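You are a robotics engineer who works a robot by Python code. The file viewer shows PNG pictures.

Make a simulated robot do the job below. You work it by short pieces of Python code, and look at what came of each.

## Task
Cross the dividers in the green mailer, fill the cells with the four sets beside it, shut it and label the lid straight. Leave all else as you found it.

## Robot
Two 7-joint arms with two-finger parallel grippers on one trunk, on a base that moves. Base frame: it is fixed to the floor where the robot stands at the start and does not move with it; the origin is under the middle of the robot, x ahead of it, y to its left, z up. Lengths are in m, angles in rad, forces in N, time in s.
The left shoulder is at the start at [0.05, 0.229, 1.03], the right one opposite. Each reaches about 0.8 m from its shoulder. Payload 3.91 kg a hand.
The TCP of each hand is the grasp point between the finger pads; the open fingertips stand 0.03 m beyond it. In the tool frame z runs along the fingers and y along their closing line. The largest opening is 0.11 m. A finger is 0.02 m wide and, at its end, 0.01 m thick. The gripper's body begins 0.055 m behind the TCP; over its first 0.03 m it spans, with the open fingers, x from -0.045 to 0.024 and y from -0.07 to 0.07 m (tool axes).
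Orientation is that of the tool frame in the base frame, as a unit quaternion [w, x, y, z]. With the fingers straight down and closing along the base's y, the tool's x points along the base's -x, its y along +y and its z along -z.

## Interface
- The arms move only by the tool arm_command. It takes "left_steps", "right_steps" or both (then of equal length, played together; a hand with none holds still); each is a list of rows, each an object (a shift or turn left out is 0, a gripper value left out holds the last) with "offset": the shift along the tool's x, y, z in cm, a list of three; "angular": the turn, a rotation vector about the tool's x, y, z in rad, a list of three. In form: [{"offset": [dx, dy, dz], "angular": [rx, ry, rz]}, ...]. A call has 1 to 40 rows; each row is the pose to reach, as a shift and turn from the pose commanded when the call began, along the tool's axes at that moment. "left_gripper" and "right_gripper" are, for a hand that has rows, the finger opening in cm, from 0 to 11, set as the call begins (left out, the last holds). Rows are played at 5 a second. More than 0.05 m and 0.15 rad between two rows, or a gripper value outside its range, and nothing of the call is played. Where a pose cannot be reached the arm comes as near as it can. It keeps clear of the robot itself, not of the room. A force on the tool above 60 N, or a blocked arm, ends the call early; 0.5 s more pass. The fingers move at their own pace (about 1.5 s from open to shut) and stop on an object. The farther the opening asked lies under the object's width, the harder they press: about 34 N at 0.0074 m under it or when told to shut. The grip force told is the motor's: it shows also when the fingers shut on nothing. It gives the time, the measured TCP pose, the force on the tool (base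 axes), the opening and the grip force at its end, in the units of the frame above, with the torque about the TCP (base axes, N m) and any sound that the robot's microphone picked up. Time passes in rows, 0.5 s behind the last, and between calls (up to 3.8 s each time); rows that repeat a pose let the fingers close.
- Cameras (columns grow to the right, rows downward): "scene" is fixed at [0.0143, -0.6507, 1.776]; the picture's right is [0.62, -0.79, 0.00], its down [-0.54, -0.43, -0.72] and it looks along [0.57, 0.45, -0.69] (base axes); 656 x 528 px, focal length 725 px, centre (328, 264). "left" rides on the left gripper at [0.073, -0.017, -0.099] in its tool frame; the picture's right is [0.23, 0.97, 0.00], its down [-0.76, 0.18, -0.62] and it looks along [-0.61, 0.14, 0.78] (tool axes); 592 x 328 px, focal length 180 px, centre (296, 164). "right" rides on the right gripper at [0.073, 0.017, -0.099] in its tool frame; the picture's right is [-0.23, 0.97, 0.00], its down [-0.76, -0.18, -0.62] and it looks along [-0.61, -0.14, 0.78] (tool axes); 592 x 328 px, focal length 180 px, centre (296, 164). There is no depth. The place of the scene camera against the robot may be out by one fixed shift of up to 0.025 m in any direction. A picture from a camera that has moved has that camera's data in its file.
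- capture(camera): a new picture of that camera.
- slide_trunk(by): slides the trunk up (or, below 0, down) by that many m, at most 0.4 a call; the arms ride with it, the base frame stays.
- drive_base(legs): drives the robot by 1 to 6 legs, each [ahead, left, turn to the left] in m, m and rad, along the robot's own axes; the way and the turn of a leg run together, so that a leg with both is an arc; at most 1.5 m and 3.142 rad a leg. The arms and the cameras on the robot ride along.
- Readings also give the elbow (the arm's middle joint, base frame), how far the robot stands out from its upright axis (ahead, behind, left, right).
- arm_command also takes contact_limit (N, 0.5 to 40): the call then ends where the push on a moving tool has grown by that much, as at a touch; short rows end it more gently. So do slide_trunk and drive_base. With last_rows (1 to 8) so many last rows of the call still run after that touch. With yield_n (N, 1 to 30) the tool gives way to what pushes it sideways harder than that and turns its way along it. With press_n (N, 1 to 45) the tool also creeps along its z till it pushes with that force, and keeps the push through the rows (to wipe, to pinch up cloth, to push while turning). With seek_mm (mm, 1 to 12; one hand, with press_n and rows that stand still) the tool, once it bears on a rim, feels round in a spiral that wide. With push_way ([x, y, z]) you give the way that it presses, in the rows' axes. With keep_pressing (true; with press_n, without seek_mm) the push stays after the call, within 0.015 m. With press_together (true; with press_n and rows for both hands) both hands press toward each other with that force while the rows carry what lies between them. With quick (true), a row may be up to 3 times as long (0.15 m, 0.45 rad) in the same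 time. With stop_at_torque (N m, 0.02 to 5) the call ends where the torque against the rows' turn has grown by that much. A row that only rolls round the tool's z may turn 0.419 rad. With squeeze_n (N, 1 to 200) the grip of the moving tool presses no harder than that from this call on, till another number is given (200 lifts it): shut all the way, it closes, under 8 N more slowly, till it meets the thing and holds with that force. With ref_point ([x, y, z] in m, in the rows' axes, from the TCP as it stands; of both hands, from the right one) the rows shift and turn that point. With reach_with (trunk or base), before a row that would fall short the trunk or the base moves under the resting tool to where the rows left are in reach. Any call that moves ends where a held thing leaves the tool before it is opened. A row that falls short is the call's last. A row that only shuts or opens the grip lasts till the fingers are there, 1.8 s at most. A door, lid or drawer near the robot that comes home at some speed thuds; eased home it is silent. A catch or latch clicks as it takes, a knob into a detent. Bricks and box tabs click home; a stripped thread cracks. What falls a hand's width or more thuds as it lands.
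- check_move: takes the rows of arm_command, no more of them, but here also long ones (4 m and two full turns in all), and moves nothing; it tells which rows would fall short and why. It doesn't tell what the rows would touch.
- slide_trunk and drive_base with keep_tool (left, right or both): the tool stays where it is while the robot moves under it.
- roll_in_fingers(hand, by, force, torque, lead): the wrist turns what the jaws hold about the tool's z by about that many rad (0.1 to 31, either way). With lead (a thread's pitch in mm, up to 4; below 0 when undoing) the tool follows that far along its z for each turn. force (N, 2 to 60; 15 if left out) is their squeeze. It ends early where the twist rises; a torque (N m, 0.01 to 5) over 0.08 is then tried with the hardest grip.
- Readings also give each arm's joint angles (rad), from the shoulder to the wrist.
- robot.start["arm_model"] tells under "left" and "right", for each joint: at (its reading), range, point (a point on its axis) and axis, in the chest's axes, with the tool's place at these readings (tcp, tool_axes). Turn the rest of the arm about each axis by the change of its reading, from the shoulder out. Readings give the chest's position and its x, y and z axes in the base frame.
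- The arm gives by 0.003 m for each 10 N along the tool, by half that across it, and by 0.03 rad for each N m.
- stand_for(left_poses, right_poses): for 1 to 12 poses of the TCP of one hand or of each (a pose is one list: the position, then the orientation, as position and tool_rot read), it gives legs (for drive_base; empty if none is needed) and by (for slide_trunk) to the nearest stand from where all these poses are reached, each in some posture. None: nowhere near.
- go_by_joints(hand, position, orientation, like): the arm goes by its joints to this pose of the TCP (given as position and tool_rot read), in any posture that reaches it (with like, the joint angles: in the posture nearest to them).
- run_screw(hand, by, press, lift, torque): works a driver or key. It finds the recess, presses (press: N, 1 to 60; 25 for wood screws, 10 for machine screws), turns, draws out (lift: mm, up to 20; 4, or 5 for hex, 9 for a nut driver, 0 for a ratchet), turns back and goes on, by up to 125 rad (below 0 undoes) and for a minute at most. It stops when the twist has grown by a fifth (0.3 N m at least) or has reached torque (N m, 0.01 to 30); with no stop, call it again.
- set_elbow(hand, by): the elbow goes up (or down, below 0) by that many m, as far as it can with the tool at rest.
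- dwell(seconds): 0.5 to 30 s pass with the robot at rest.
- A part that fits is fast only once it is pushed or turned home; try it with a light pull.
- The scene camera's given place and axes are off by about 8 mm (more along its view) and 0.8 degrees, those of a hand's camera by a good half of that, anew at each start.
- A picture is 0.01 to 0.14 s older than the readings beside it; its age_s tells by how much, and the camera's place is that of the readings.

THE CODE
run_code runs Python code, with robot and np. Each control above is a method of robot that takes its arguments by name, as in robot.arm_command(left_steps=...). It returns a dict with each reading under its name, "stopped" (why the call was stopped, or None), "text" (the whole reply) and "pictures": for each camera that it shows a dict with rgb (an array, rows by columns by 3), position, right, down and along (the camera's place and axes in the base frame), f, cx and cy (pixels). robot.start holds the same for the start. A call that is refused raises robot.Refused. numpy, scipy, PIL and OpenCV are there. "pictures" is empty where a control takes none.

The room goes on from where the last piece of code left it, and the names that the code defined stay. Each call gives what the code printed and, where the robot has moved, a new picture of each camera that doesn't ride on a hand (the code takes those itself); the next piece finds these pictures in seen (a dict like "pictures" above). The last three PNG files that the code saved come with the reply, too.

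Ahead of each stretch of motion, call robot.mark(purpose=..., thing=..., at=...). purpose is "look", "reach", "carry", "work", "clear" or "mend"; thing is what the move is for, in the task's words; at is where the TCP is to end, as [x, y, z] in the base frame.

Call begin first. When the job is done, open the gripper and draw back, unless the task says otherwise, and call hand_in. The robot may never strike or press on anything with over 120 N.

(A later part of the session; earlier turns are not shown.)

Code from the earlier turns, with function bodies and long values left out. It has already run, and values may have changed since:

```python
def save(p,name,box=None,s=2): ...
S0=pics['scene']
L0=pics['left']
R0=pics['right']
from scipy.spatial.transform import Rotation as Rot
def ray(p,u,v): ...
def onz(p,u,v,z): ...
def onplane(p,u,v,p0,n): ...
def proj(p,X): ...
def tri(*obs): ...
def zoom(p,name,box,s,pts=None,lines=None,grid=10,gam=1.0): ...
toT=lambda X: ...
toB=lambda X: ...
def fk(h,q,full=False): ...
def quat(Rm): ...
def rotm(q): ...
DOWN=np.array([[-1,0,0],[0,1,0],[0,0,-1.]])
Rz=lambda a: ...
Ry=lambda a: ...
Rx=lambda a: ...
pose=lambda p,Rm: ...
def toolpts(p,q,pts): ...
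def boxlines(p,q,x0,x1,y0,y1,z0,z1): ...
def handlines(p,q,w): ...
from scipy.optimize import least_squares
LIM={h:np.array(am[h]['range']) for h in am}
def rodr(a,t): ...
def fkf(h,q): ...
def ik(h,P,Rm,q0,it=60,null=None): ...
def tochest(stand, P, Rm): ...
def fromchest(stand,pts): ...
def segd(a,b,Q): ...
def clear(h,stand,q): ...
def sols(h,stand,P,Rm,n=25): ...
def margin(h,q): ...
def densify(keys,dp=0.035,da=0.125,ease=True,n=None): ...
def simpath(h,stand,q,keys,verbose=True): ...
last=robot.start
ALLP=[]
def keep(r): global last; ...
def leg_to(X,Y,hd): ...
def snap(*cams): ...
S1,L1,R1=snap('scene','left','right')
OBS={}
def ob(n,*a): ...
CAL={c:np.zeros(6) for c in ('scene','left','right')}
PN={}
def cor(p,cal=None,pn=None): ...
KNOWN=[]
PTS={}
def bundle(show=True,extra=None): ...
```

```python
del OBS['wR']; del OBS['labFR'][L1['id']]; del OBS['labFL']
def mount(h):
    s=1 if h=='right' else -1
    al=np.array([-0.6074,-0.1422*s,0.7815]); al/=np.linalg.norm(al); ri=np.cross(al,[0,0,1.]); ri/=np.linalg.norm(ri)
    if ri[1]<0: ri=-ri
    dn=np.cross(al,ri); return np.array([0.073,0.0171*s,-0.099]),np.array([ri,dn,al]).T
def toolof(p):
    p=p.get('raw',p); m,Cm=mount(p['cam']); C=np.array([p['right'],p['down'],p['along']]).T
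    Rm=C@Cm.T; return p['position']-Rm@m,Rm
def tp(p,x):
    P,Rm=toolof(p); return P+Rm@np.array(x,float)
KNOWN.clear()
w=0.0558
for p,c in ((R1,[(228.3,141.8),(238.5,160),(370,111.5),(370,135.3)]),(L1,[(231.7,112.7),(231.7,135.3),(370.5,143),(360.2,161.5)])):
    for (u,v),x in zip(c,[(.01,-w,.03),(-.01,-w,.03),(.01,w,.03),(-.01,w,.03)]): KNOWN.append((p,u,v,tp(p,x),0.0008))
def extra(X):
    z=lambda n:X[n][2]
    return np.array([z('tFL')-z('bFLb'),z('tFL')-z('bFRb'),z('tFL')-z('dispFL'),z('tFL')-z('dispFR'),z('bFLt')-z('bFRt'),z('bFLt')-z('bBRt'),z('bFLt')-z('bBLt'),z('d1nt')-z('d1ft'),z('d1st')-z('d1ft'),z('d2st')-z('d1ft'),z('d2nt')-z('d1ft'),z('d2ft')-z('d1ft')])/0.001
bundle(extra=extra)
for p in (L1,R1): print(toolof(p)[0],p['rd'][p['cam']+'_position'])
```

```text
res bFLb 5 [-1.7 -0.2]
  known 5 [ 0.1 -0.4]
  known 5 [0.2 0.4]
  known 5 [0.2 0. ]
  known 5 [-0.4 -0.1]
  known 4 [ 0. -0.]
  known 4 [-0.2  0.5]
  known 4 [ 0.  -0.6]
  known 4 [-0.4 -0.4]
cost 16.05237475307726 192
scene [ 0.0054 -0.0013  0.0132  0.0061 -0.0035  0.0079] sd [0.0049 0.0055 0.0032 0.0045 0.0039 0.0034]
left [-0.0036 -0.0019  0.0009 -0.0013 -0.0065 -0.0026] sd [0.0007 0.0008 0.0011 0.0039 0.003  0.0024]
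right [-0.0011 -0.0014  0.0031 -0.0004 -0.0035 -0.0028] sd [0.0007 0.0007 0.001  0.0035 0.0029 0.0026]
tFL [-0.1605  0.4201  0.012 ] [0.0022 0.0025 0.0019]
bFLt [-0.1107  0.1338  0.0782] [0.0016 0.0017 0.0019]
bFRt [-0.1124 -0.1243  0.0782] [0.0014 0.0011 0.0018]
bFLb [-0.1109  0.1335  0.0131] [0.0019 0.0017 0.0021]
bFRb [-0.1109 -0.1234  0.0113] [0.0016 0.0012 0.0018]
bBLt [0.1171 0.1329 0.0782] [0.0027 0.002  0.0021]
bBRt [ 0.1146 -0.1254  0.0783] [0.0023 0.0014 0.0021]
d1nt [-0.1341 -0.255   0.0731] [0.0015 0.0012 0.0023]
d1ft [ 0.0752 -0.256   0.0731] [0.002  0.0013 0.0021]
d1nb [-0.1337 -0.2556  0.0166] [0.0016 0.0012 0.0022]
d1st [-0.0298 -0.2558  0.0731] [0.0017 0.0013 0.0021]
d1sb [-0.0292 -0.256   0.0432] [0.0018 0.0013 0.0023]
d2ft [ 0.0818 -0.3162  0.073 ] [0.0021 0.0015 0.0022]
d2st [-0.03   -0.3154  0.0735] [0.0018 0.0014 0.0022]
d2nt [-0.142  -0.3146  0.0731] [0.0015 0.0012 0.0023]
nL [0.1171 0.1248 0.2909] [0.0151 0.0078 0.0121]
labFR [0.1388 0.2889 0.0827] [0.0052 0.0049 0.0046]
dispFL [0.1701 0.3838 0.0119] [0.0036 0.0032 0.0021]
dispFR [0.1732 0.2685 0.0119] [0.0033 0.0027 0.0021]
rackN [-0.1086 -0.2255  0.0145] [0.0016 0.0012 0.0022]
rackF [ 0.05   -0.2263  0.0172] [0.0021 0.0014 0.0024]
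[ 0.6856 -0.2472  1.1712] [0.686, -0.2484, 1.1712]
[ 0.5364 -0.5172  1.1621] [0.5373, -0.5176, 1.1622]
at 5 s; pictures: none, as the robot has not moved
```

```python
OT=toB([0.0021,0.0043,0.012]); th=np.radians(-10.93); RT=Rot.from_euler('z',th).as_matrix(); print(OT)
for n in ('bFLt','bFRt','bBLt','bBRt','d1nt','d1ft','d1st','d2nt','d2ft','d2st'): print(n,toT(PTS[n]))
def getstand():
    c=toT(last['chest position']); ax=np.array(last['chest axes'])
    return (c[0],c[1],np.degrees(last['robot x, y, heading'][2]-th),c[2])
def cur(h): return toT(last[h+'_position']),RT.T@rotm(last[h+'_tool_rot'])
def qof(h): return np.array(last[h+'_joint angles'])
stand=getstand(); print(stand)
UP180=Rz(180)@DOWN
tgt=np.array([-0.061,-0.260,0.14])
for q0 in ([0.9,0.9,-1.2,1.8,-1.7,1.3,0.9],[0.6,0.9,-0.8,1.8,-1.9,1.3,0.9],[1.2,1.1,-1.5,1.8,-1.7,1.3,0.9]):
    q,e=ik('right',*tochest(stand,tgt,UP180),q0); print(q.round(2),e,fromchest(stand,fkf('right',q)[2][3]))
    for t in np.linspace(0,1,7):
        qq=qof('right')*(1-t)+q*t; p,Rc,pts,_=fkf('right',qq); print('   ',fromchest(stand,p),Rc[:,2],'elb',fromchest(stand,pts[3]),round(clear('right',stand,qq),3))
    simpath('right',stand,q,[([-.061,-.26,.066],UP180),([-.061,-.26,.15],UP180),([-.13,-.09,.25],Rx(90)@UP180),([-.13,-.15,.25],Rx(90)@UP180),([-.12,-.32,.15],Ry(-40)@UP180),([-.12,-.32,.06],Ry(-40)@UP180),([-.12,-.32,.15],Ry(-40)@UP180),([0,-.09,.15],Rz(90)@Ry(-40)@UP180),([0,-.09,.06],Rz(90)@Ry(-40)@UP180)])
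```

```text
[ 0.7382 -0.2282  0.782 ]
bFLt [-0.1135  0.1288  0.0662]
bFRt [-0.1137 -0.1292  0.0662]
bBLt [0.1142 0.1293 0.0662]
bBRt [ 0.1132 -0.1291  0.0663]
d1nt [-0.1348 -0.2601  0.0611]
d1ft [ 0.0746 -0.2598  0.0611]
d1st [-0.0304 -0.2603  0.0611]
d2nt [-0.1423 -0.3197  0.0611]
d2ft [ 0.0815 -0.32    0.061 ]
d2st [-0.0302 -0.3199  0.0615]
(np.float64(-0.461902043763448), np.float64(-0.05501944836395874), np.float64(0.33028079007976957), np.float64(0.3966000000000002))
[ 1.12  0.9  -1.26  2.03 -1.84  1.65  1.08] 3.2313522525549752e-06 [-0.2202 -0.5144  0.3126]
    [-0.1427 -0.3223  0.3796] [-0.0011  0.001  -1.    ] elb [-0.3633 -0.5259  0.5853] 0.295
    [-0.1343 -0.3905  0.3542] [ 0.0506  0.0711 -0.9962] elb [-0.3978 -0.5645  0.529 ] 0.317
    [-0.1292 -0.4243  0.3047] [ 0.0554  0.1479 -0.9874] elb [-0.4064 -0.5875  0.4615] 0.321
    [-0.1171 -0.418   0.2462] [ 0.0239  0.2082 -0.9778] elb [-0.387  -0.5935  0.3954] 0.298
    [-0.0983 -0.3779  0.1948] [-0.0234  0.2176 -0.9758] elb [-0.3434 -0.5823  0.3432] 0.251
    [-0.0785 -0.3192  0.1592] [-0.0482  0.1489 -0.9877] elb [-0.284  -0.5551  0.3141] 0.192
    [-0.061 -0.26   0.14 ] [ 0.  0. -1.] elb [-0.2202 -0.5144  0.3126] 0.143
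right [-0.061 -0.26   0.066] err 0.000 lid 0.143 [ 1.08  0.89 -1.43  1.94 -1.95  1.45  1.06] elb [-0.22 -0.51  0.3 ]
right [-0.061 -0.26   0.15 ] err 0.000 lid 0.143 [ 1.29  0.93 -1.42  2.03 -1.76  1.58  1.1 ] elb [-0.21 -0.52  0.34]
right [-0.13 -0.09  0.25] err 0.000 lid 0.144 [ 0.55  0.96 -0.95  2.18 -0.69  0.55  0.13] elb [-0.3  -0.53  0.24]
right [-0.13 -0.15  0.25] err 0.000 lid 0.193 [ 0.4   1.12 -0.76  2.17 -0.5   0.71 -0.03] elb [-0.34 -0.56  0.27]
right [-0.12 -0.32  0.15] err 0.051 lid 0.199 [ 0.51  1.43 -1.03  2.51 -2.77  1.21  1.36] elb [-0.37 -0.59  0.35]
right [-0.12 -0.32  0.06] err 0.073 lid 0.260 [ 0.03  1.23 -0.81  2.42 -2.86  1.12  1.31] elb [-0.39 -0.57  0.28]
right [-0.12 -0.32  0.15] err 0.054 lid 0.261 [ 0.01  1.33 -0.5   2.51 -2.76  1.26  1.23] elb [-0.39 -0.58  0.31]
right [ 0.   -0.09  0.15] err 0.042 lid 0.063 [ 0.92  0.58 -1.01  1.72 -1.67  1.22 -0.67] elb [-0.19 -0.44  0.24]
right [ 0.   -0.09  0.06] err 0.000 lid 0.063 [ 0.82  0.56 -1.11  1.58 -1.7   1.06 -0.83] elb [-0.21 -0.43  0.22]
[ 0.87  0.82 -0.94  2.03 -1.96  1.83  1.01] 1.2124464917532069e-05 [-0.2311 -0.4981  0.2611]
    [-0.1427 -0.3223  0.3796] [-0.0011  0.001  -1.    ] elb [-0.3633 -0.5259  0.5853] 0.295
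    [-0.1341 -0.3904  0.3539] [ 0.0427  0.051  -0.9978] elb [-0.3924 -0.5659  0.5253] 0.315
    [-0.1294 -0.4275  0.3048] [ 0.0404  0.1059 -0.9936] elb [-0.3996 -0.5887  0.4546] 0.321
    [-0.1191 -0.427   0.2459] [ 0.0074  0.1499 -0.9887] elb [-0.383  -0.5929  0.3836] 0.302
    [-0.1014 -0.3918  0.1927] [-0.0343  0.1572 -0.987 ] elb [-0.3447 -0.5781  0.3225] 0.26
    [-0.0802 -0.332   0.1562] [-0.0509  0.1072 -0.9929] elb [-0.2911 -0.5457  0.28  ] 0.2
    [-0.061 -0.26   0.14 ] [-0. -0. -1.] elb [-0.2311 -0.4981  0.2611] 0.143
right [-0.061 -0.26   0.066] err 0.000 lid 0.143 [ 0.89  0.86 -1.2   1.94 -2.03  1.57  1.01] elb [-0.24 -0.5   0.27]
right [-0.061 -0.26   0.15 ] err 0.000 lid 0.143 [ 1.15  0.91 -1.26  2.03 -1.81  1.66  1.08] elb [-0.22 -0.51  0.32]
right [-0.13 -0.09  0.25] err 0.000 lid 0.144 [ 0.48  0.93 -0.85  2.18 -0.79  0.59  0.21] elb [-0.31 -0.52  0.23]
right [-0.13 -0.15  0.25] err 0.000 lid 0.193 [ 0.31  1.07 -0.66  2.17 -0.59  0.74  0.05] elb [-0.35 -0.55  0.25]
right [-0.12 -0.32  0.15] err 0.050 lid 0.199 [ 0.4   1.42 -0.91  2.51 -2.77  1.22  1.34] elb [-0.37 -0.59  0.34]
right [-0.12 -0.32  0.06] err 0.070 lid 0.261 [-0.09  1.18 -0.67  2.42 -2.86  1.12  1.24] elb [-0.4  -0.57  0.27]
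right [-0.12 -0.32  0.15] err 0.051 lid 0.262 [-0.1   1.27 -0.37  2.51 -2.76  1.29  1.16] elb [-0.4  -0.58  0.3 ]
right [ 0.   -0.09  0.15] err 0.042 lid 0.063 [ 0.9   0.57 -0.99  1.72 -1.68  1.24 -0.67] elb [-0.19 -0.44  0.24]
right [ 0.   -0.09  0.06] err 0.000 lid 0.063 [ 0.8   0.55 -1.09  1.58 -1.71  1.07 -0.83] elb [-0.21 -0.43  0.21]
[ 1.32  0.93 -1.5   2.03 -1.76  1.52  1.1 ] 4.4597180708125015e-06 [-0.2131 -0.5186  0.3484]
    [-0.1427 -0.3223  0.3796] [-0.0011  0.001  -1.    ] elb [-0.3633 -0.5259  0.5853] 0.295
    [-0.1344 -0.391   0.3541] [ 0.0586  0.0897 -0.9942] elb [-0.402  -0.5643  0.5297] 0.318
    [-0.1284 -0.4217  0.3034] [ 0.0701  0.1861 -0.98  ] elb [-0.4111 -0.5874  0.4622] 0.321
    [-0.1145 -0.4092  0.2448] [ 0.0393  0.2602 -0.9648] elb [-0.3886 -0.5936  0.3983] 0.293
    [-0.095  -0.3637  0.1948] [-0.0142  0.2705 -0.9626] elb [-0.3401 -0.583   0.3524] 0.242
    [-0.0771 -0.3062  0.1604] [-0.0465  0.1848 -0.9817] elb [-0.2768 -0.5572  0.3346] 0.185
    [-0.061 -0.26   0.14 ] [ 0. -0. -1.] elb [-0.2131 -0.5186  0.3484] 0.143
right [-0.061 -0.26   0.066] err 0.000 lid 0.143 [ 1.22  0.89 -1.61  1.94 -1.9   1.37  1.09] elb [-0.21 -0.51  0.32]
right [-0.061 -0.26   0.15 ] err 0.000 lid 0.143 [ 1.39  0.93 -1.55  2.03 -1.72  1.51  1.11] elb [-0.21 -0.52  0.36]
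right [-0.13 -0.09  0.25] err 0.000 lid 0.144 [ 0.6   0.98 -1.01  2.18 -0.63  0.52  0.07] elb [-0.29 -0.53  0.25]
right [-0.13 -0.15  0.25] err 0.000 lid 0.193 [ 0.45  1.14 -0.84  2.17 -0.45  0.69 -0.08] elb [-0.33 -0.56  0.27]
right [-0.12 -0.32  0.15] err 0.051 lid 0.199 [ 0.58  1.44 -1.11  2.51 -2.77  1.21  1.38] elb [-0.37 -0.59  0.35]
right [-0.12 -0.32  0.06] err 0.075 lid 0.260 [ 0.1   1.25 -0.89  2.42 -2.86  1.12  1.35] elb [-0.38 -0.57  0.29]
right [-0.12 -0.32  0.15] err 0.056 lid 0.261 [ 0.09  1.36 -0.59  2.51 -2.76  1.25  1.26] elb [-0.39 -0.58  0.32]
right [ 0.   -0.09  0.15] err 0.042 lid 0.063 [ 0.93  0.59 -1.03  1.72 -1.65  1.21 -0.67] elb [-0.19 -0.44  0.25]
right [ 0.   -0.09  0.06] err 0.000 lid 0.063 [ 0.83  0.56 -1.13  1.58 -1.69  1.05 -0.83] elb [-0.2  -0.43  0.22]
at 5 s; pictures: none, as the robot has not moved
```

```python
for stz in (0.397,0.46):
  for sx in (-.462,):
    for tilt in (35,):
      for Z in (.06,.12):
        sd=(sx,-.055,0,stz)
        ss=sols('right',sd,[-.10-.03*np.sin(np.radians(tilt)),-.32,Z],Ry(-tilt)@UP180,60)
        ss=[q for q in ss if q[5]>0 and q[4]<0]; ss.sort(key=lambda q:-margin('right',q))
        print(stz,sx,tilt,Z)
        for q in ss[:5]: print('   ',q.round(2),fromchest(sd,fkf('right',q)[2][3]).round(2))
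```

```text
0.397 -0.462 35 0.06
0.397 -0.462 35 0.12
0.46 -0.462 35 0.06
0.46 -0.462 35 0.12
at 5 s; pictures: none, as the robot has not moved
```

```python
def family(h,sd,P,Rm,q0):
    """walk the self-motion from q0, ignoring limits"""
    global LIM
    L0_=LIM; LIM={k:np.array([[-9,9]]*7,float) for k in L0_}
    Pc,Rc=tochest(sd,P,Rm); q,e=ik(h,Pc,Rc,q0,80); out=[]
    if e<1e-3:
      for sgn in (1,-1):
        qq=q.copy(); prev=None
        for k in range(22):
            p,_,pts,axs=fkf(h,qq); J=np.vstack([np.cross(axs,p-pts).T,axs.T]); n=np.linalg.svd(J)[2][-1]
            if prev is None: n=n*np.sign(n[2])*sgn
            elif n@prev<0: n=-n
            prev=n; qq,e=ik(h,Pc,Rc,qq+0.12*n,10); out.append(qq)
    LIM=L0_; return out
for stz in (0.397,0.48):
  for sx in (-.462,-.52):
    for tilt in (20,28,35):
      o=[]
      for Z in (.06,.11):
        sd=(sx,-.055,0,stz)
        ss=family('right',sd,[-.105-.03*np.sin(np.radians(tilt)),-.32,Z],Ry(-tilt)@UP180,[1,1.2,-1.4,2.2,-2.4,1.2,1.2])
        q=max(ss,key=lambda q:margin('right',q)); o+=[round(margin('right',q),2),q.round(1).tolist()]
      print(stz,sx,tilt,o)
```

```text
0.397 -0.462 20 [np.float64(0.2), [1.2, 1.2, -1.8, 2.3, -2.4, 1.1, 1.3], np.float64(0.11), [1.4, 1.3, -1.8, 2.4, -2.3, 1.2, 1.3]]
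0.397 -0.462 28 [np.float64(0.15), [1.1, 1.3, -1.8, 2.4, -2.7, 1.1, 1.4], np.float64(0.04), [1.2, 1.3, -1.8, 2.5, -2.5, 1.2, 1.4]]
0.397 -0.462 35 [np.float64(-0.04), [-0.3, 0.9, -0.3, 2.4, -2.9, 1.2, 0.9], np.float64(-0.0), [1.2, 1.4, -1.8, 2.5, -2.8, 1.1, 1.5]]
0.397 -0.52 20 [np.float64(0.39), [1.3, 1.1, -1.8, 2.1, -2.3, 1.1, 1.2], np.float64(0.31), [1.4, 1.2, -1.8, 2.2, -2.2, 1.1, 1.2]]
0.397 -0.52 28 [np.float64(0.3), [1.1, 1.2, -1.7, 2.2, -2.6, 1.1, 1.3], np.float64(0.23), [1.4, 1.2, -1.8, 2.3, -2.4, 1.1, 1.3]]
0.397 -0.52 35 [np.float64(0.09), [0.5, 1.2, -1.1, 2.2, -2.8, 1.1, 1.2], np.float64(0.17), [1.3, 1.3, -1.8, 2.3, -2.6, 1.1, 1.4]]
0.48 -0.462 20 [np.float64(0.21), [0.8, 1.1, -1.7, 2.1, -2.7, 1.0, 1.3], np.float64(0.28), [1.1, 1.2, -1.8, 2.2, -2.5, 1.1, 1.3]]
0.48 -0.462 28 [np.float64(-0.03), [-0.0, 1.0, -0.7, 2.1, -2.9, 1.1, 1.0], np.float64(0.07), [0.2, 1.2, -0.9, 2.3, -2.8, 1.1, 1.2]]
0.48 -0.462 35 [np.float64(-0.16), [-0.5, 0.3, -0.0, 2.2, -3.0, 1.1, 0.2], np.float64(-0.11), [-0.4, 0.7, -0.2, 2.3, -3.0, 1.2, 0.6]]
0.48 -0.52 20 [np.float64(0.38), [1.3, 1.0, -2.0, 1.9, -2.5, 0.9, 1.4], np.float64(0.46), [1.2, 1.1, -1.8, 2.1, -2.4, 1.0, 1.3]]
0.48 -0.52 28 [np.float64(0.11), [0.6, 1.1, -1.4, 2.0, -2.8, 1.0, 1.2], np.float64(0.22), [0.9, 1.1, -1.6, 2.1, -2.6, 1.0, 1.3]]
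0.48 -0.52 35 [np.float64(-0.09), [-0.0, 0.9, -0.6, 2.0, -3.0, 1.0, 0.9], np.float64(0.01), [0.3, 1.1, -0.9, 2.2, -2.9, 1.1, 1.1]]
at 5 s; pictures: none, as the robot has not moved
```

```python
def mark(purpose,thing,P): robot.mark(purpose=purpose,thing=thing,at=[round(float(v),4) for v in toB(P)])
def brief(r,hs=('left','right')):
    print('t',r.get('t'),'stopped:',r['stopped'])
    for h in hs:
        P,Rm=cur(h)
        print(h,'P',P,'z',Rm[:,2].round(3),'x',Rm[:,0].round(3),'F',(RT.T@np.array(r[h+'_ft_force'])).round(1),'T',(RT.T@np.array(r[h+'_torque'])).round(2),'w',r[h+'_gripper_width'],'ff',r[h+'_finger_force'],'\n    q',np.round(r[h+'_joint angles'],2),'elb',toT(r[h+'_elbow']).round(2))
    known=('t:','left_','right_','trunk','robot x','stands out','chest')
    for ln in r['text'].split('\n'):
        if not ln.startswith(known) or 'mean' in ln: print('  >>',ln)
    print('chestZ',round(r['chest position'][2]-OT[2],4))
def gbj(h,P,Rm,like):
    ps=pose(P,Rm); r=keep(robot.go_by_joints(hand=h,position=ps[:3],orientation=ps[3:],like=[float(v) for v in like])); CMD[h]=(np.array(P,float),Rm); return r
CMD={}
tgt=np.array([0.005,-0.26,0.135])
q,e=ik('right',*tochest(getstand(),tgt,UP180),[1.3,0.85,-1.5,1.8,-1.76,1.5,1.1]); print(q,e)
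mark('reach','short divider',tgt)
r=gbj('right',tgt,UP180,q); brief(r)
R2=snap('right'); R2['rd']=last
def dlines(a,b,h=0.057):
    a=np.array(a);b=np.array(b);d=np.array([0,0,h]); return [[a,b,b-d,a-d,a]]
zoom(cor(R2),'a.png',(0,0,592,328),2.5,grid=50,pts=list(PTS.values()))
```

```text
[ 1.3383  0.8029 -1.4887  1.747  -1.7446  1.5148  0.948 ] 4.8902209617272e-06
t 8.9 stopped: None
left P [-0.0458 -0.0291  0.3894] z [-0.002 -0.    -1.   ] x [-1.    -0.011  0.002] F [-0.7 -0.5 -0.3] T [ 0.01 -0.02  0.  ] w 0.1098 ff 0.1 
    q [ 1.71  0.24 -1.16  1.58  1.73 -2.01  1.4 ] elb [-0.11  0.23  0.45]
right P [ 0.0055 -0.2598  0.1352] z [-0.002 -0.    -1.   ] x [ 1.    -0.002 -0.002] F [ 0.4  0.1 -0.2] T [ 0.03  0.02 -0.01] w 0.1098 ff 0.1 
    q [ 1.31  0.8  -1.45  1.75 -1.76  1.54  0.95] elb [-0.19 -0.49  0.34]
chestZ 0.3961
at 9 s; pictures: scene, a.png
```

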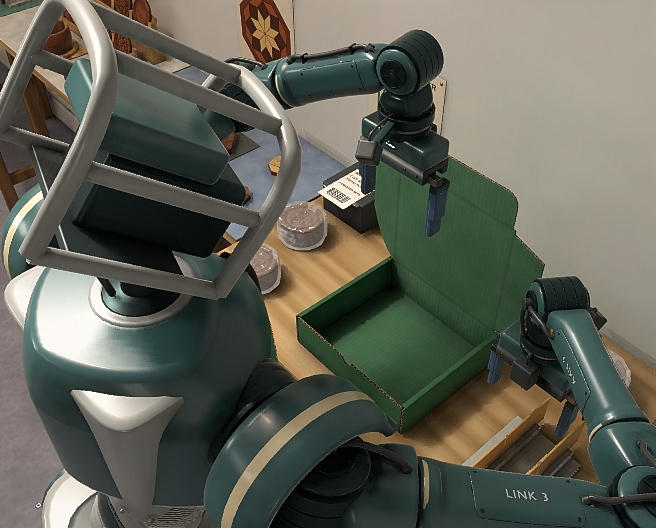

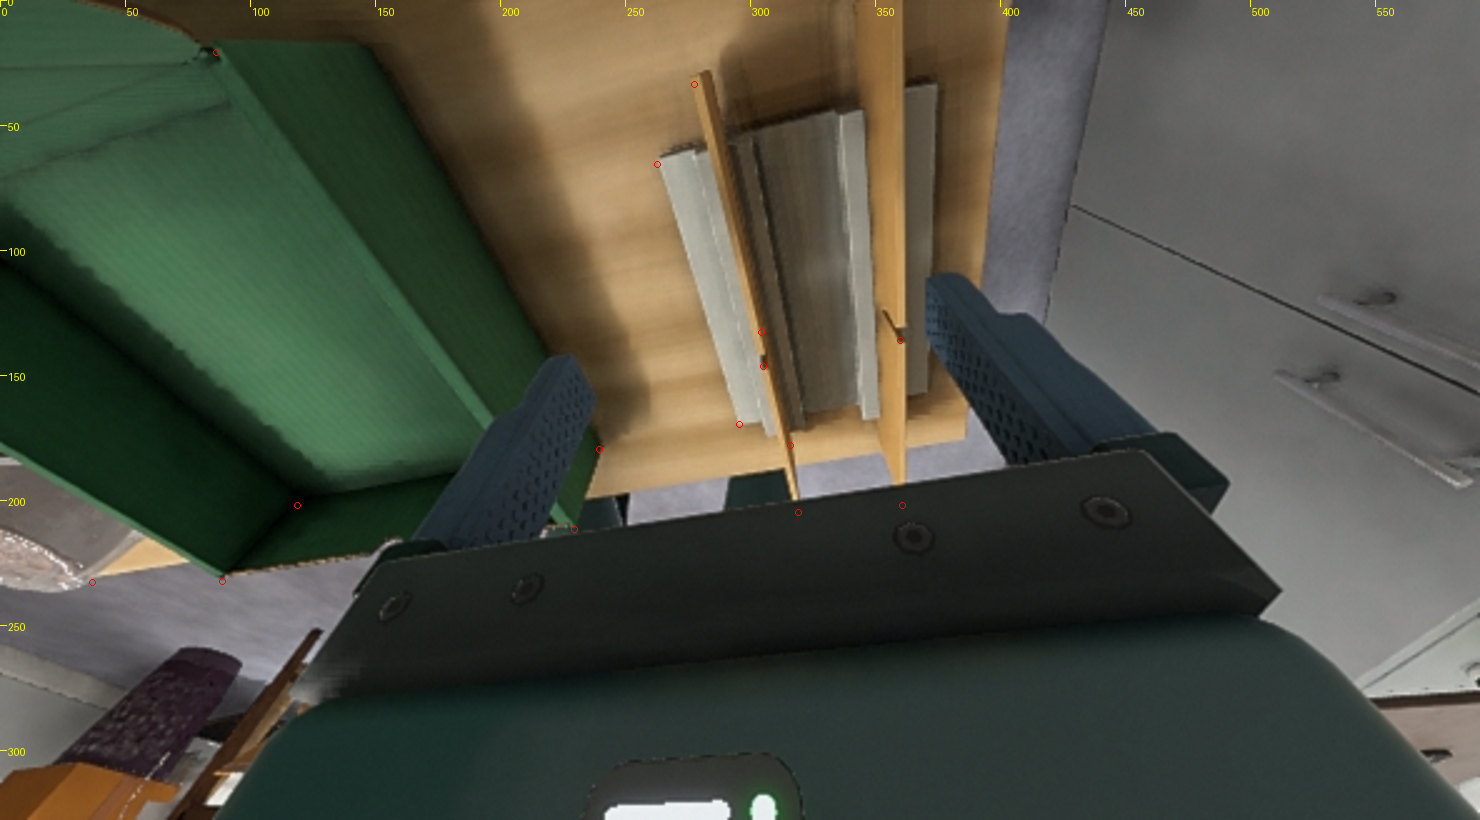

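```python
zoom(R2,'a.png',(250,10,400,190),7)
zoom(R2,'b.png',(0,0,170,110),8,gam=.6)
zoom(R2,'c.png',(20,160,260,245),6,gam=.6)
```

```text
at 9 s; pictures: a.png, b.png, c.png
```

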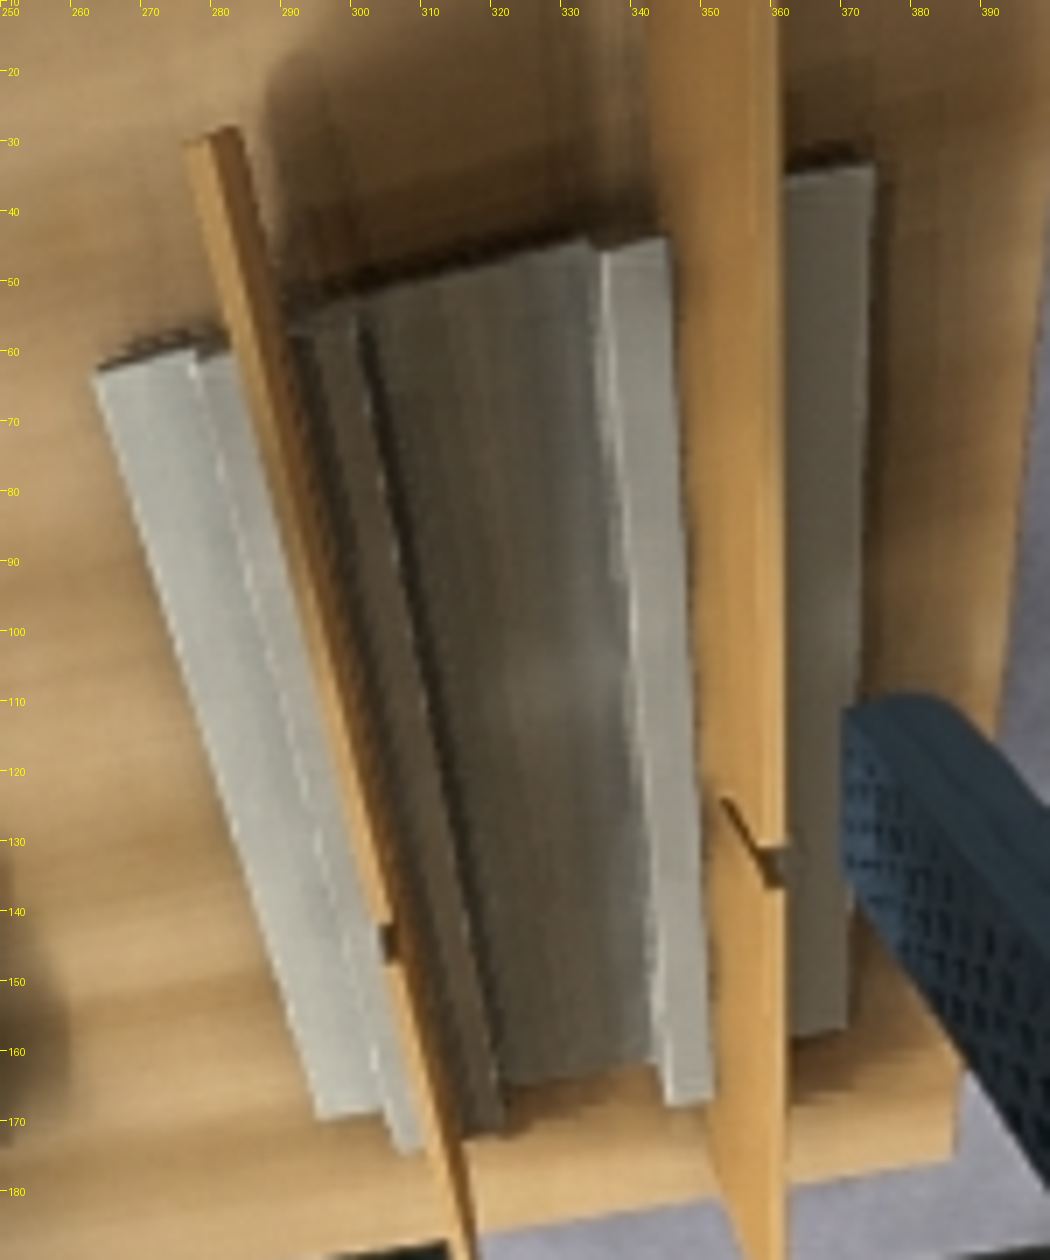

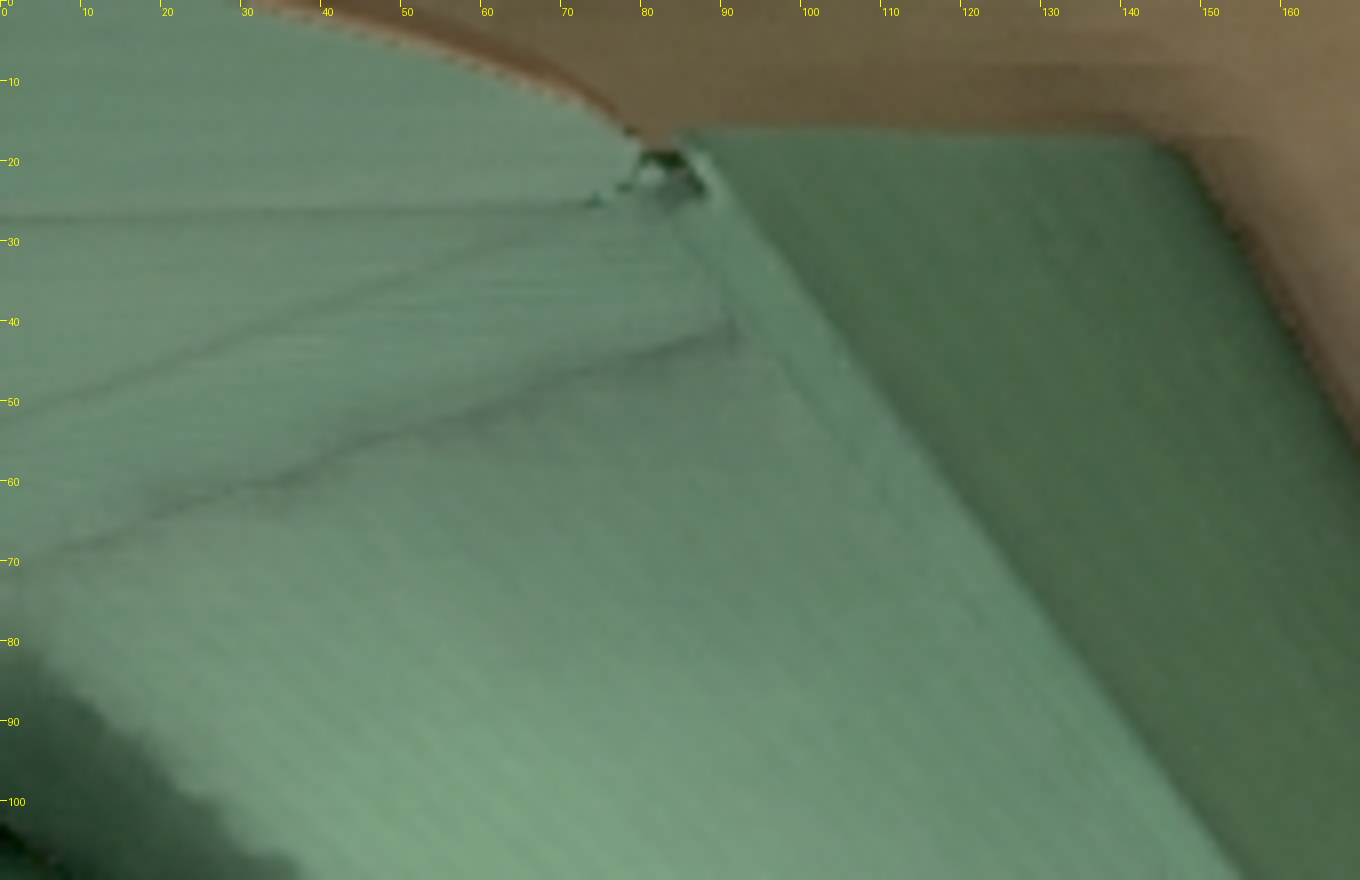

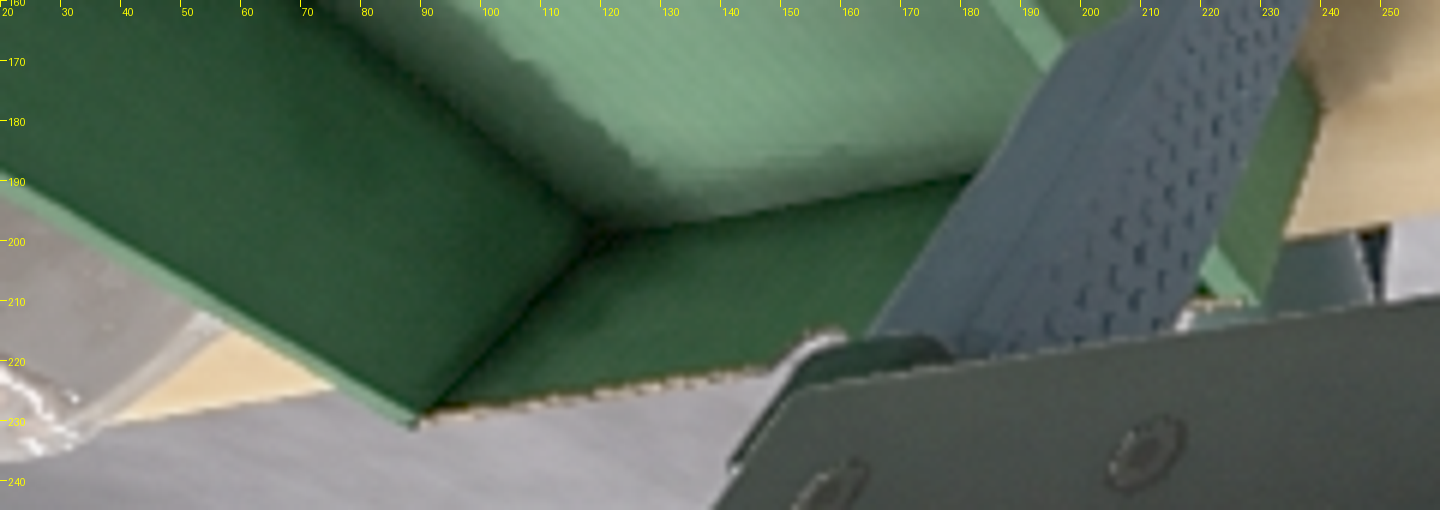

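```python
ob('d1ft',(R2,278.5,30));ob('d1st',(R2,305.6,144.7));ob('d2st',(R2,360.5,133.8));ob('rackF',(R2,263.5,63));ob('rackN',(R2,295.5,170))
ob('bBRt',(R2,85.5,16.3));ob('bFLt',(R2,88.5,231.5));ob('bFRt',(R2,230,211.3));ob('bFRb',(R2,240.5,178.5));ob('tFR',(R1,271,57.2),(R2,386.3,175))
ob('rackF2',(R2,375,33),(S0,581,466),(R1,302,136)); ob('rackN2',(R2,371,156.5),(R1,289,79.5))
extra0=extra
def extra(X): return np.r_[extra0(X),(X['tFR'][2]-X['tFL'][2])/0.001]
bundle(extra=extra)
def onZ(p,u,v,Z): return toT(onz(cor(p),u,v,OT[2]+Z))
print('wall top',onZ(R2,99,47,.066),onZ(R2,106,43,.066),onZ(R1,393.3,80,.066),onZ(R1,397.7,80,.066))
print('slot mouth',onZ(R2,360.5,131,.061),onZ(R2,360.5,136.7,.061),'thick',onZ(R2,358,120,.061),onZ(R2,361.8,120,.061))
print('inner corner',onZ(R2,118.5,199,.003),onZ(R2,92,41,.003),onZ(S0,391,285,.003))
```

```text
res bFLb 5 [-1.8 -0.2]
  known 5 [-0.  -0.5]
  known 5 [0.2 0.3]
  known 5 [ 0.5 -0.3]
  known 5 [-0.1 -0.2]
  known 4 [-0.1 -0.1]
  known 4 [-0.3  0.5]
  known 4 [ 0.2 -0.6]
  known 4 [-0.3 -0.4]
cost 20.77356574451947 231
scene [ 0.0044 -0.0022  0.0115  0.0055 -0.0023  0.0082] sd [0.0045 0.005  0.0026 0.004  0.0036 0.0029]
left [-0.0037 -0.002   0.0012 -0.0025 -0.0063 -0.0024] sd [0.0006 0.0007 0.001  0.0032 0.0023 0.0022]
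right [-0.001  -0.0013  0.0035 -0.0005 -0.004  -0.0026] sd [0.0006 0.0006 0.0009 0.0025 0.0021 0.0023]
tFL [-0.1637  0.4166 -0.002 ] [0.0019 0.0019 0.0014]
bFLt [-0.1123  0.1295  0.065 ] [0.0012 0.0013 0.0013]
bFRt [-0.1131 -0.1293  0.0655] [0.0008 0.0007 0.0012]
bFLb [-0.1125  0.1293 -0.0006] [0.0015 0.0016 0.0018]
bFRb [-0.1113 -0.1287 -0.0023] [0.0009 0.0008 0.0013]
bBLt [0.116  0.1298 0.0649] [0.002  0.0016 0.0016]
bBRt [ 0.1154 -0.1294  0.0648] [0.0009 0.001  0.0013]
d1nt [-0.1339 -0.2604  0.0598] [0.0011 0.0009 0.0016]
d1ft [ 0.0763 -0.2606  0.0598] [0.0008 0.0007 0.0013]
d1nb [-0.1335 -0.261   0.0034] [0.0009 0.0009 0.0015]
d1st [-0.0292 -0.2607  0.0599] [0.0008 0.0007 0.0013]
d1sb [-0.0287 -0.261   0.0301] [0.001  0.001  0.0016]
d2ft [ 0.083  -0.3207  0.0598] [0.0011 0.001  0.0015]
d2st [-0.029  -0.3204  0.0601] [0.0009 0.0008 0.0013]
d2nt [-0.1415 -0.3201  0.0598] [0.0011 0.0009 0.0016]
nL [0.1172 0.1227 0.2772] [0.0148 0.0078 0.012 ]
labFR [0.137  0.2861 0.0694] [0.0049 0.0048 0.0044]
dispFL [ 0.1681  0.3818 -0.002 ] [0.0029 0.0026 0.0017]
dispFR [ 0.1719  0.2663 -0.002 ] [0.0027 0.0022 0.0017]
rackN [-0.1091 -0.2303  0.0022] [0.0009 0.0008 0.0015]
rackF [ 0.0509 -0.231   0.0036] [0.0008 0.0008 0.0016]
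tFR [-0.1626 -0.3797 -0.0027] [0.0014 0.0011 0.0016]
rackF2 [ 0.0507 -0.351   0.0034] [0.0009 0.0009 0.0018]
rackN2 [-0.1092 -0.3506  0.0034] [0.0013 0.001  0.0021]
wall top [ 0.098  -0.1235  0.066 ] [ 0.0989 -0.131   0.066 ] [-0.074  -0.1297  0.066 ] [-0.072  -0.1206  0.066 ]
slot mouth [-0.0249 -0.32    0.061 ] [-0.0319 -0.32    0.061 ] thick [-0.0117 -0.3177  0.061 ] [-0.0125 -0.3215  0.061 ]
inner corner [-0.104   0.1181  0.003 ] [ 0.1114 -0.0628  0.003 ] [0.1082 0.1168 0.003 ]
at 9 s; pictures: none, as the robot has not moved
```

```python
OT=toB([0.0013,0,-0.002]); 
CMD['right']=(CMD['right'][0]+np.array([-0.0013,0,0.002]),CMD['right'][1]); CMD['left']=cur('left')
def rows_of(h,path):
    P0,R0_=CMD[h]
    return [dict(offset=[float(v) for v in R0_.T@(P-P0)*100],angular=[float(v) for v in Rot.from_matrix(R0_.T@Rm).as_rotvec()]) for P,Rm in path]
def plan(keys,n=None,dp=0.035,da=0.125,ease=True):
    paths={h:densify([CMD[h]]+[(np.array(P,float),Rm) for P,Rm in k],dp,da,ease,n) for h,k in keys.items()}
    N=max(len(p) for p in paths.values())
    return {h:(p if len(p)==N else densify([CMD[h]]+[(np.array(P,float),Rm) for P,Rm in keys[h]],dp,da,ease,N)) for h,p in paths.items()}
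def chk(paths):
    r=robot.check_move(**{h+'_steps':rows_of(h,p) for h,p in paths.items()}); print('check',len(list(paths.values())[0]),'rows:',r['text']); return r
def play(paths,grip=None,hold=0,show=True,**kw):
    a={h+'_steps':rows_of(h,p+[p[-1]]*hold) for h,p in paths.items()}
    for h,g in (grip or {}).items(): a[h+'_gripper']=float(g)
    r=keep(robot.arm_command(**a,**kw))
    for h,p in paths.items():
        P,Rm=cur(h); dP=P-p[-1][0]; dR=Rot.from_matrix(Rm@p[-1][1].T).as_rotvec()
        if r['stopped'] or any(k in kw for k in ('press_n','yield_n')) or np.linalg.norm(dP)>0.008: CMD[h]=(P,Rm); print(h,'resync')
        else: CMD[h]=p[-1]
        print(h,'dP mm',(dP*1000).round(1),'dR',dR.round(3))
    if show: brief(r,list(paths))
    return r
def mv(grip=None,n=None,dp=0.035,da=0.125,hold=0,ease=True,kw={},**keys):
    return play(plan(keys,n,dp,da,ease),grip,hold,**kw)
def gr(**g): return play({h:[CMD[h]] for h in g},g)
def shot(*c):
    o=snap(*c)
    for p in (o if isinstance(o,list) else [o]): p['rd']=last
    return o
G1=np.array([0.0046,-0.2607,0.067])
mark('reach','short divider',G1)
mv(right=[(G1,UP180)],n=8,grip={'right':2.2})
gr(right=0)
R3=shot('right'); zoom(cor(R3),'a.png',(150,0,450,230),4,grid=20,pts=[PTS['d1ft'],PTS['d1st'],PTS['d2st']])
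```

```text
right dP mm [ 1.4 -0.9  0.5] dR [ 0.002  0.    -0.002]
t 10.8 stopped: None
right P [ 0.006  -0.2616  0.0675] z [-0.     0.002 -1.   ] x [ 1.    -0.002 -0.   ] F [0.5 0.4 0. ] T [-0.01  0.01  0.01] w 0.0223 ff 0.1 
    q [ 1.19  0.77 -1.5   1.67 -1.86  1.4   0.92] elb [-0.19 -0.48  0.31]
  >> right joints allow a turn about the tool's z of: [2.094, -3.84]
chestZ 0.3981
right dP mm [ 1.4 -0.9  0.5] dR [ 0.002  0.    -0.004]
t 11.6 stopped: None
right P [ 0.006  -0.2616  0.0675] z [-0.     0.002 -1.   ] x [ 1.    -0.004 -0.   ] F [0.1 0.7 1.2] T [ 0.   -0.02  0.03] w 0.0023 ff 34.6 
    q [ 1.19  0.77 -1.5   1.67 -1.86  1.4   0.92] elb [-0.19 -0.48  0.31]
  >> left_mean force: [0.13, 0.11, -0.11]
  >> right_mean force: [0.0, 0.01, 0.1]
  >> right joints allow a turn about the tool's z of: [2.094, -3.84]
chestZ 0.3981
at 12 s; pictures: scene, a.png
```

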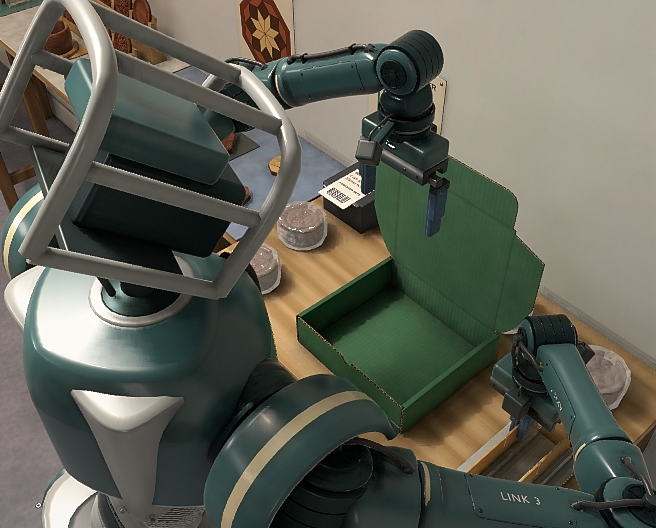

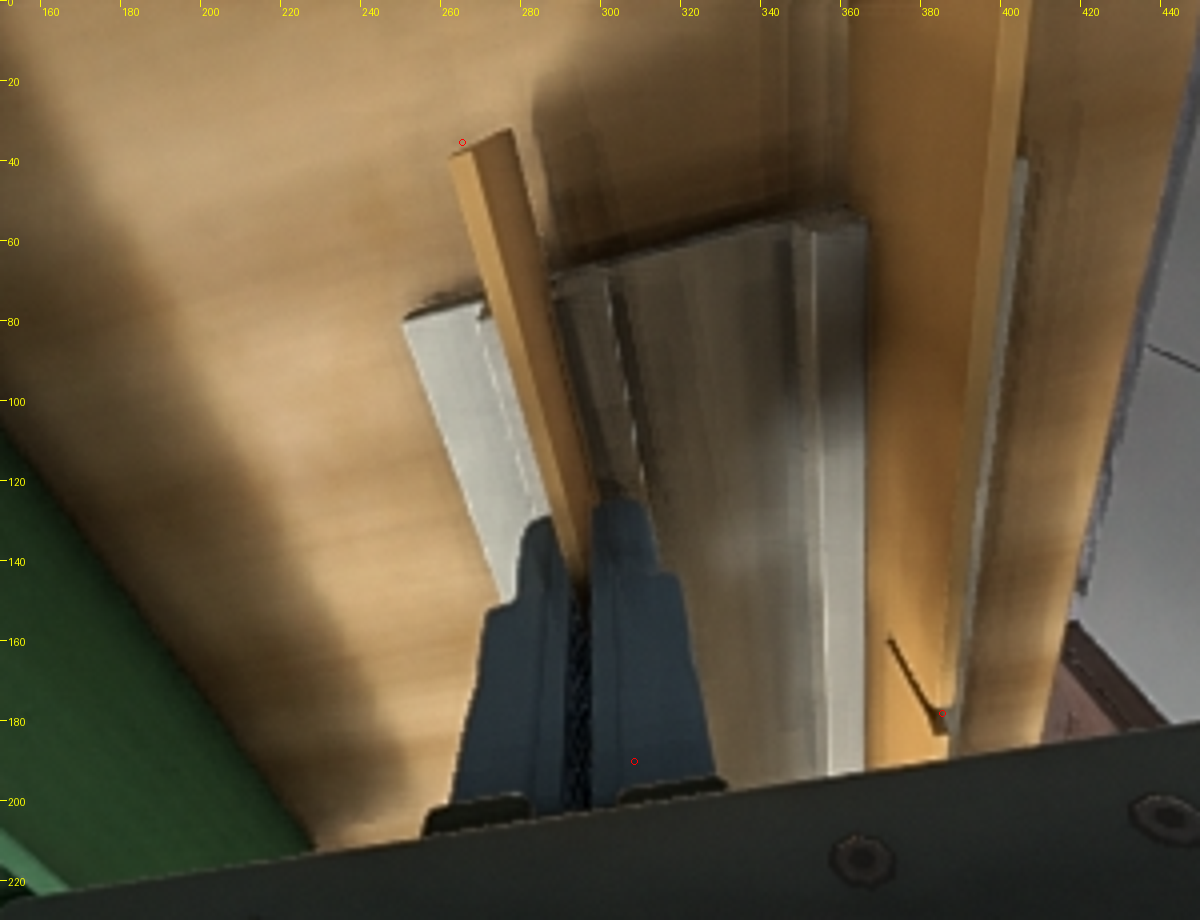

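```python
def intool(p,u,v,axis,val):
    P,Rm=toolof(p); n=Rm[:,axis]; return Rm.T@(onplane(cor(p),u,v,P+n*val,n)-P)
print('far top',intool(R3,265,38.3,2,0.0052),'far bottom',intool(R3,277.5,32,2,0.061), 'd2 slot',onZ(R3,385,180,.0618))
HD=np.array([-0.10,-0.055,0.24])
pR=np.array([0.035,0,0.0332]); RLf=Ry(-25)@DOWN; pL=np.array([-0.040,0,0.028])
HR=(HD+Rx(90)@pR,Rx(90)@UP180); HL=(HD+Rx(-90)@pL,Rx(-90)@RLf)
HLpre=(HL[0]+np.array([-0.012,0.05,0]),HL[1])
p1=plan(dict(right=[(G1+[0,0,0.035],UP180),(G1+[-0.01,0.01,0.09],Rx(6)@UP180),(np.array([-0.04,-0.19,0.225]),Rx(50)@UP180),HR],left=[(np.array([-0.11,0.04,0.33]),Rx(-45)@Ry(-12)@DOWN),HLpre]))
p2={'right':[HR]*4,'left':densify([HLpre,HL],n=4)}
pp={h:p1[h]+p2[h] for h in p1}
chk(pp)
def divpts(P,Rm): return [P+Rm@np.array([x,0,z]) for x in (0.07,-0.14) for z in (0.005,0.061)]
for (P,Rm),(PL,RL) in zip(pp['right'],pp['left']):
    d=np.array(divpts(P,Rm)); print(P.round(3),'minZ %.3f maxY %.3f'%(d[:,2].min(),d[:,1].max()),'| Ltip',(PL+RL[:,2]*.03).round(3))
```

```text
far top [ 0.0691 -0.      0.0052] far bottom [0.0689 0.001  0.061 ] d2 slot [-0.0323 -0.3202  0.0618]
check 20 rows: every row is in reach
[ 0.005 -0.261  0.084] minZ 0.023 maxY -0.261 | Ltip [-0.052 -0.023  0.358]
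[ 0.003 -0.259  0.12 ] minZ 0.059 maxY -0.258 | Ltip [-0.061 -0.012  0.351]
[-0.004 -0.252  0.153] minZ 0.093 maxY -0.246 | Ltip [-0.069 -0.002  0.344]
[-0.01  -0.245  0.171] minZ 0.111 maxY -0.232 | Ltip [-0.077  0.007  0.337]
[-0.016 -0.237  0.186] minZ 0.128 maxY -0.217 | Ltip [-0.085  0.014  0.33 ]
[-0.022 -0.228  0.198] minZ 0.144 maxY -0.201 | Ltip [-0.092  0.018  0.323]
[-0.027 -0.218  0.209] minZ 0.157 maxY -0.185 | Ltip [-0.099  0.02   0.315]
[-0.033 -0.207  0.217] minZ 0.170 maxY -0.168 | Ltip [-0.105  0.019  0.308]
[-0.038 -0.196  0.223] minZ 0.181 maxY -0.151 | Ltip [-0.111  0.017  0.3  ]
[-0.043 -0.183  0.227] minZ 0.191 maxY -0.133 | Ltip [-0.116  0.015  0.291]
[-0.047 -0.168  0.231] minZ 0.201 maxY -0.115 | Ltip [-0.122  0.013  0.282]
[-0.052 -0.151  0.235] minZ 0.212 maxY -0.094 | Ltip [-0.126  0.01   0.273]
[-0.056 -0.132  0.237] minZ 0.221 maxY -0.074 | Ltip [-0.131  0.007  0.263]
[-0.06  -0.113  0.239] minZ 0.231 maxY -0.052 | Ltip [-0.135  0.002  0.252]
[-0.064 -0.096  0.24 ] minZ 0.237 maxY -0.035 | Ltip [-0.138 -0.002  0.244]
[-0.065 -0.088  0.24 ] minZ 0.240 maxY -0.027 | Ltip [-0.139 -0.004  0.24 ]
[-0.065 -0.088  0.24 ] minZ 0.240 maxY -0.027 | Ltip [-0.137 -0.014  0.24 ]
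[-0.065 -0.088  0.24 ] minZ 0.240 maxY -0.027 | Ltip [-0.133 -0.032  0.24 ]
[-0.065 -0.088  0.24 ] minZ 0.240 maxY -0.027 | Ltip [-0.129 -0.048  0.24 ]
[-0.065 -0.088  0.24 ] minZ 0.240 maxY -0.027 | Ltip [-0.127 -0.054  0.24 ]
at 12 s; pictures: scene
```

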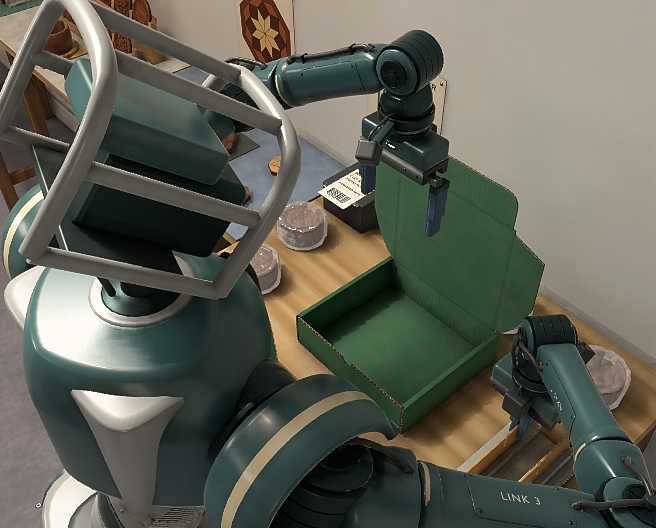

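```python
mark('carry','short divider',HR[0])
play(pp,{'left':3.0})
L4,R4=shot('left','right')
def dv1(P,Rm): # d1 outline in right tool frame -> base
    return [[toB(P+Rm@np.array(x)) for x in [(0.069,0,.0052),(-.034,0,.0052),(-.036,0,.035),(-.038,0,.0052),(-.141,0,.0052),(-.141,0,.061),(0.069,0,.061),(0.069,0,.0052)]]]
zoom(cor(L4),'a.png',(0,0,592,328),2.5,grid=50,lines=dv1(*CMD['right'])); zoom(cor(R4),'b.png',(0,0,592,328),2.5,grid=50,lines=dv1(*CMD['right']))
```

```text
right dP mm [ 0.6  0.9 -1.4] dR [ 0.001  0.003 -0.002]
left dP mm [0.2 1.4 0.7] dR [ 0.001 -0.004 -0.   ]
t 16.8 stopped: None
right P [-0.0644 -0.0873  0.2386] z [0.002 1.    0.001] x [ 1.    -0.002 -0.003] F [-1.   1.3  0.6] T [ 0.01  0.   -0.02] w 0.0023 ff 33.3 
    q [ 0.62  0.82 -0.92  1.92 -0.7   0.7   0.14] elb [-0.27 -0.5   0.22]
left P [-0.1398 -0.0256  0.2407] z [ 0.422 -0.906  0.001] x [-0.906 -0.422 -0.004] F [-0.5  0.7  0.1] T [-0.01  0.02 -0.04] w 0.0306 ff 0.1 
    q [ 0.78  1.05 -1.46  2.42  2.09  0.25  0.37] elb [-0.3   0.43  0.28]
  >> left joints allow a turn about the tool's z of: [3.84, -3.491]
  >> right joints allow a turn about the tool's z of: [4.189, -3.491]
chestZ 0.3995
at 17 s; pictures: scene, a.png, b.png
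```

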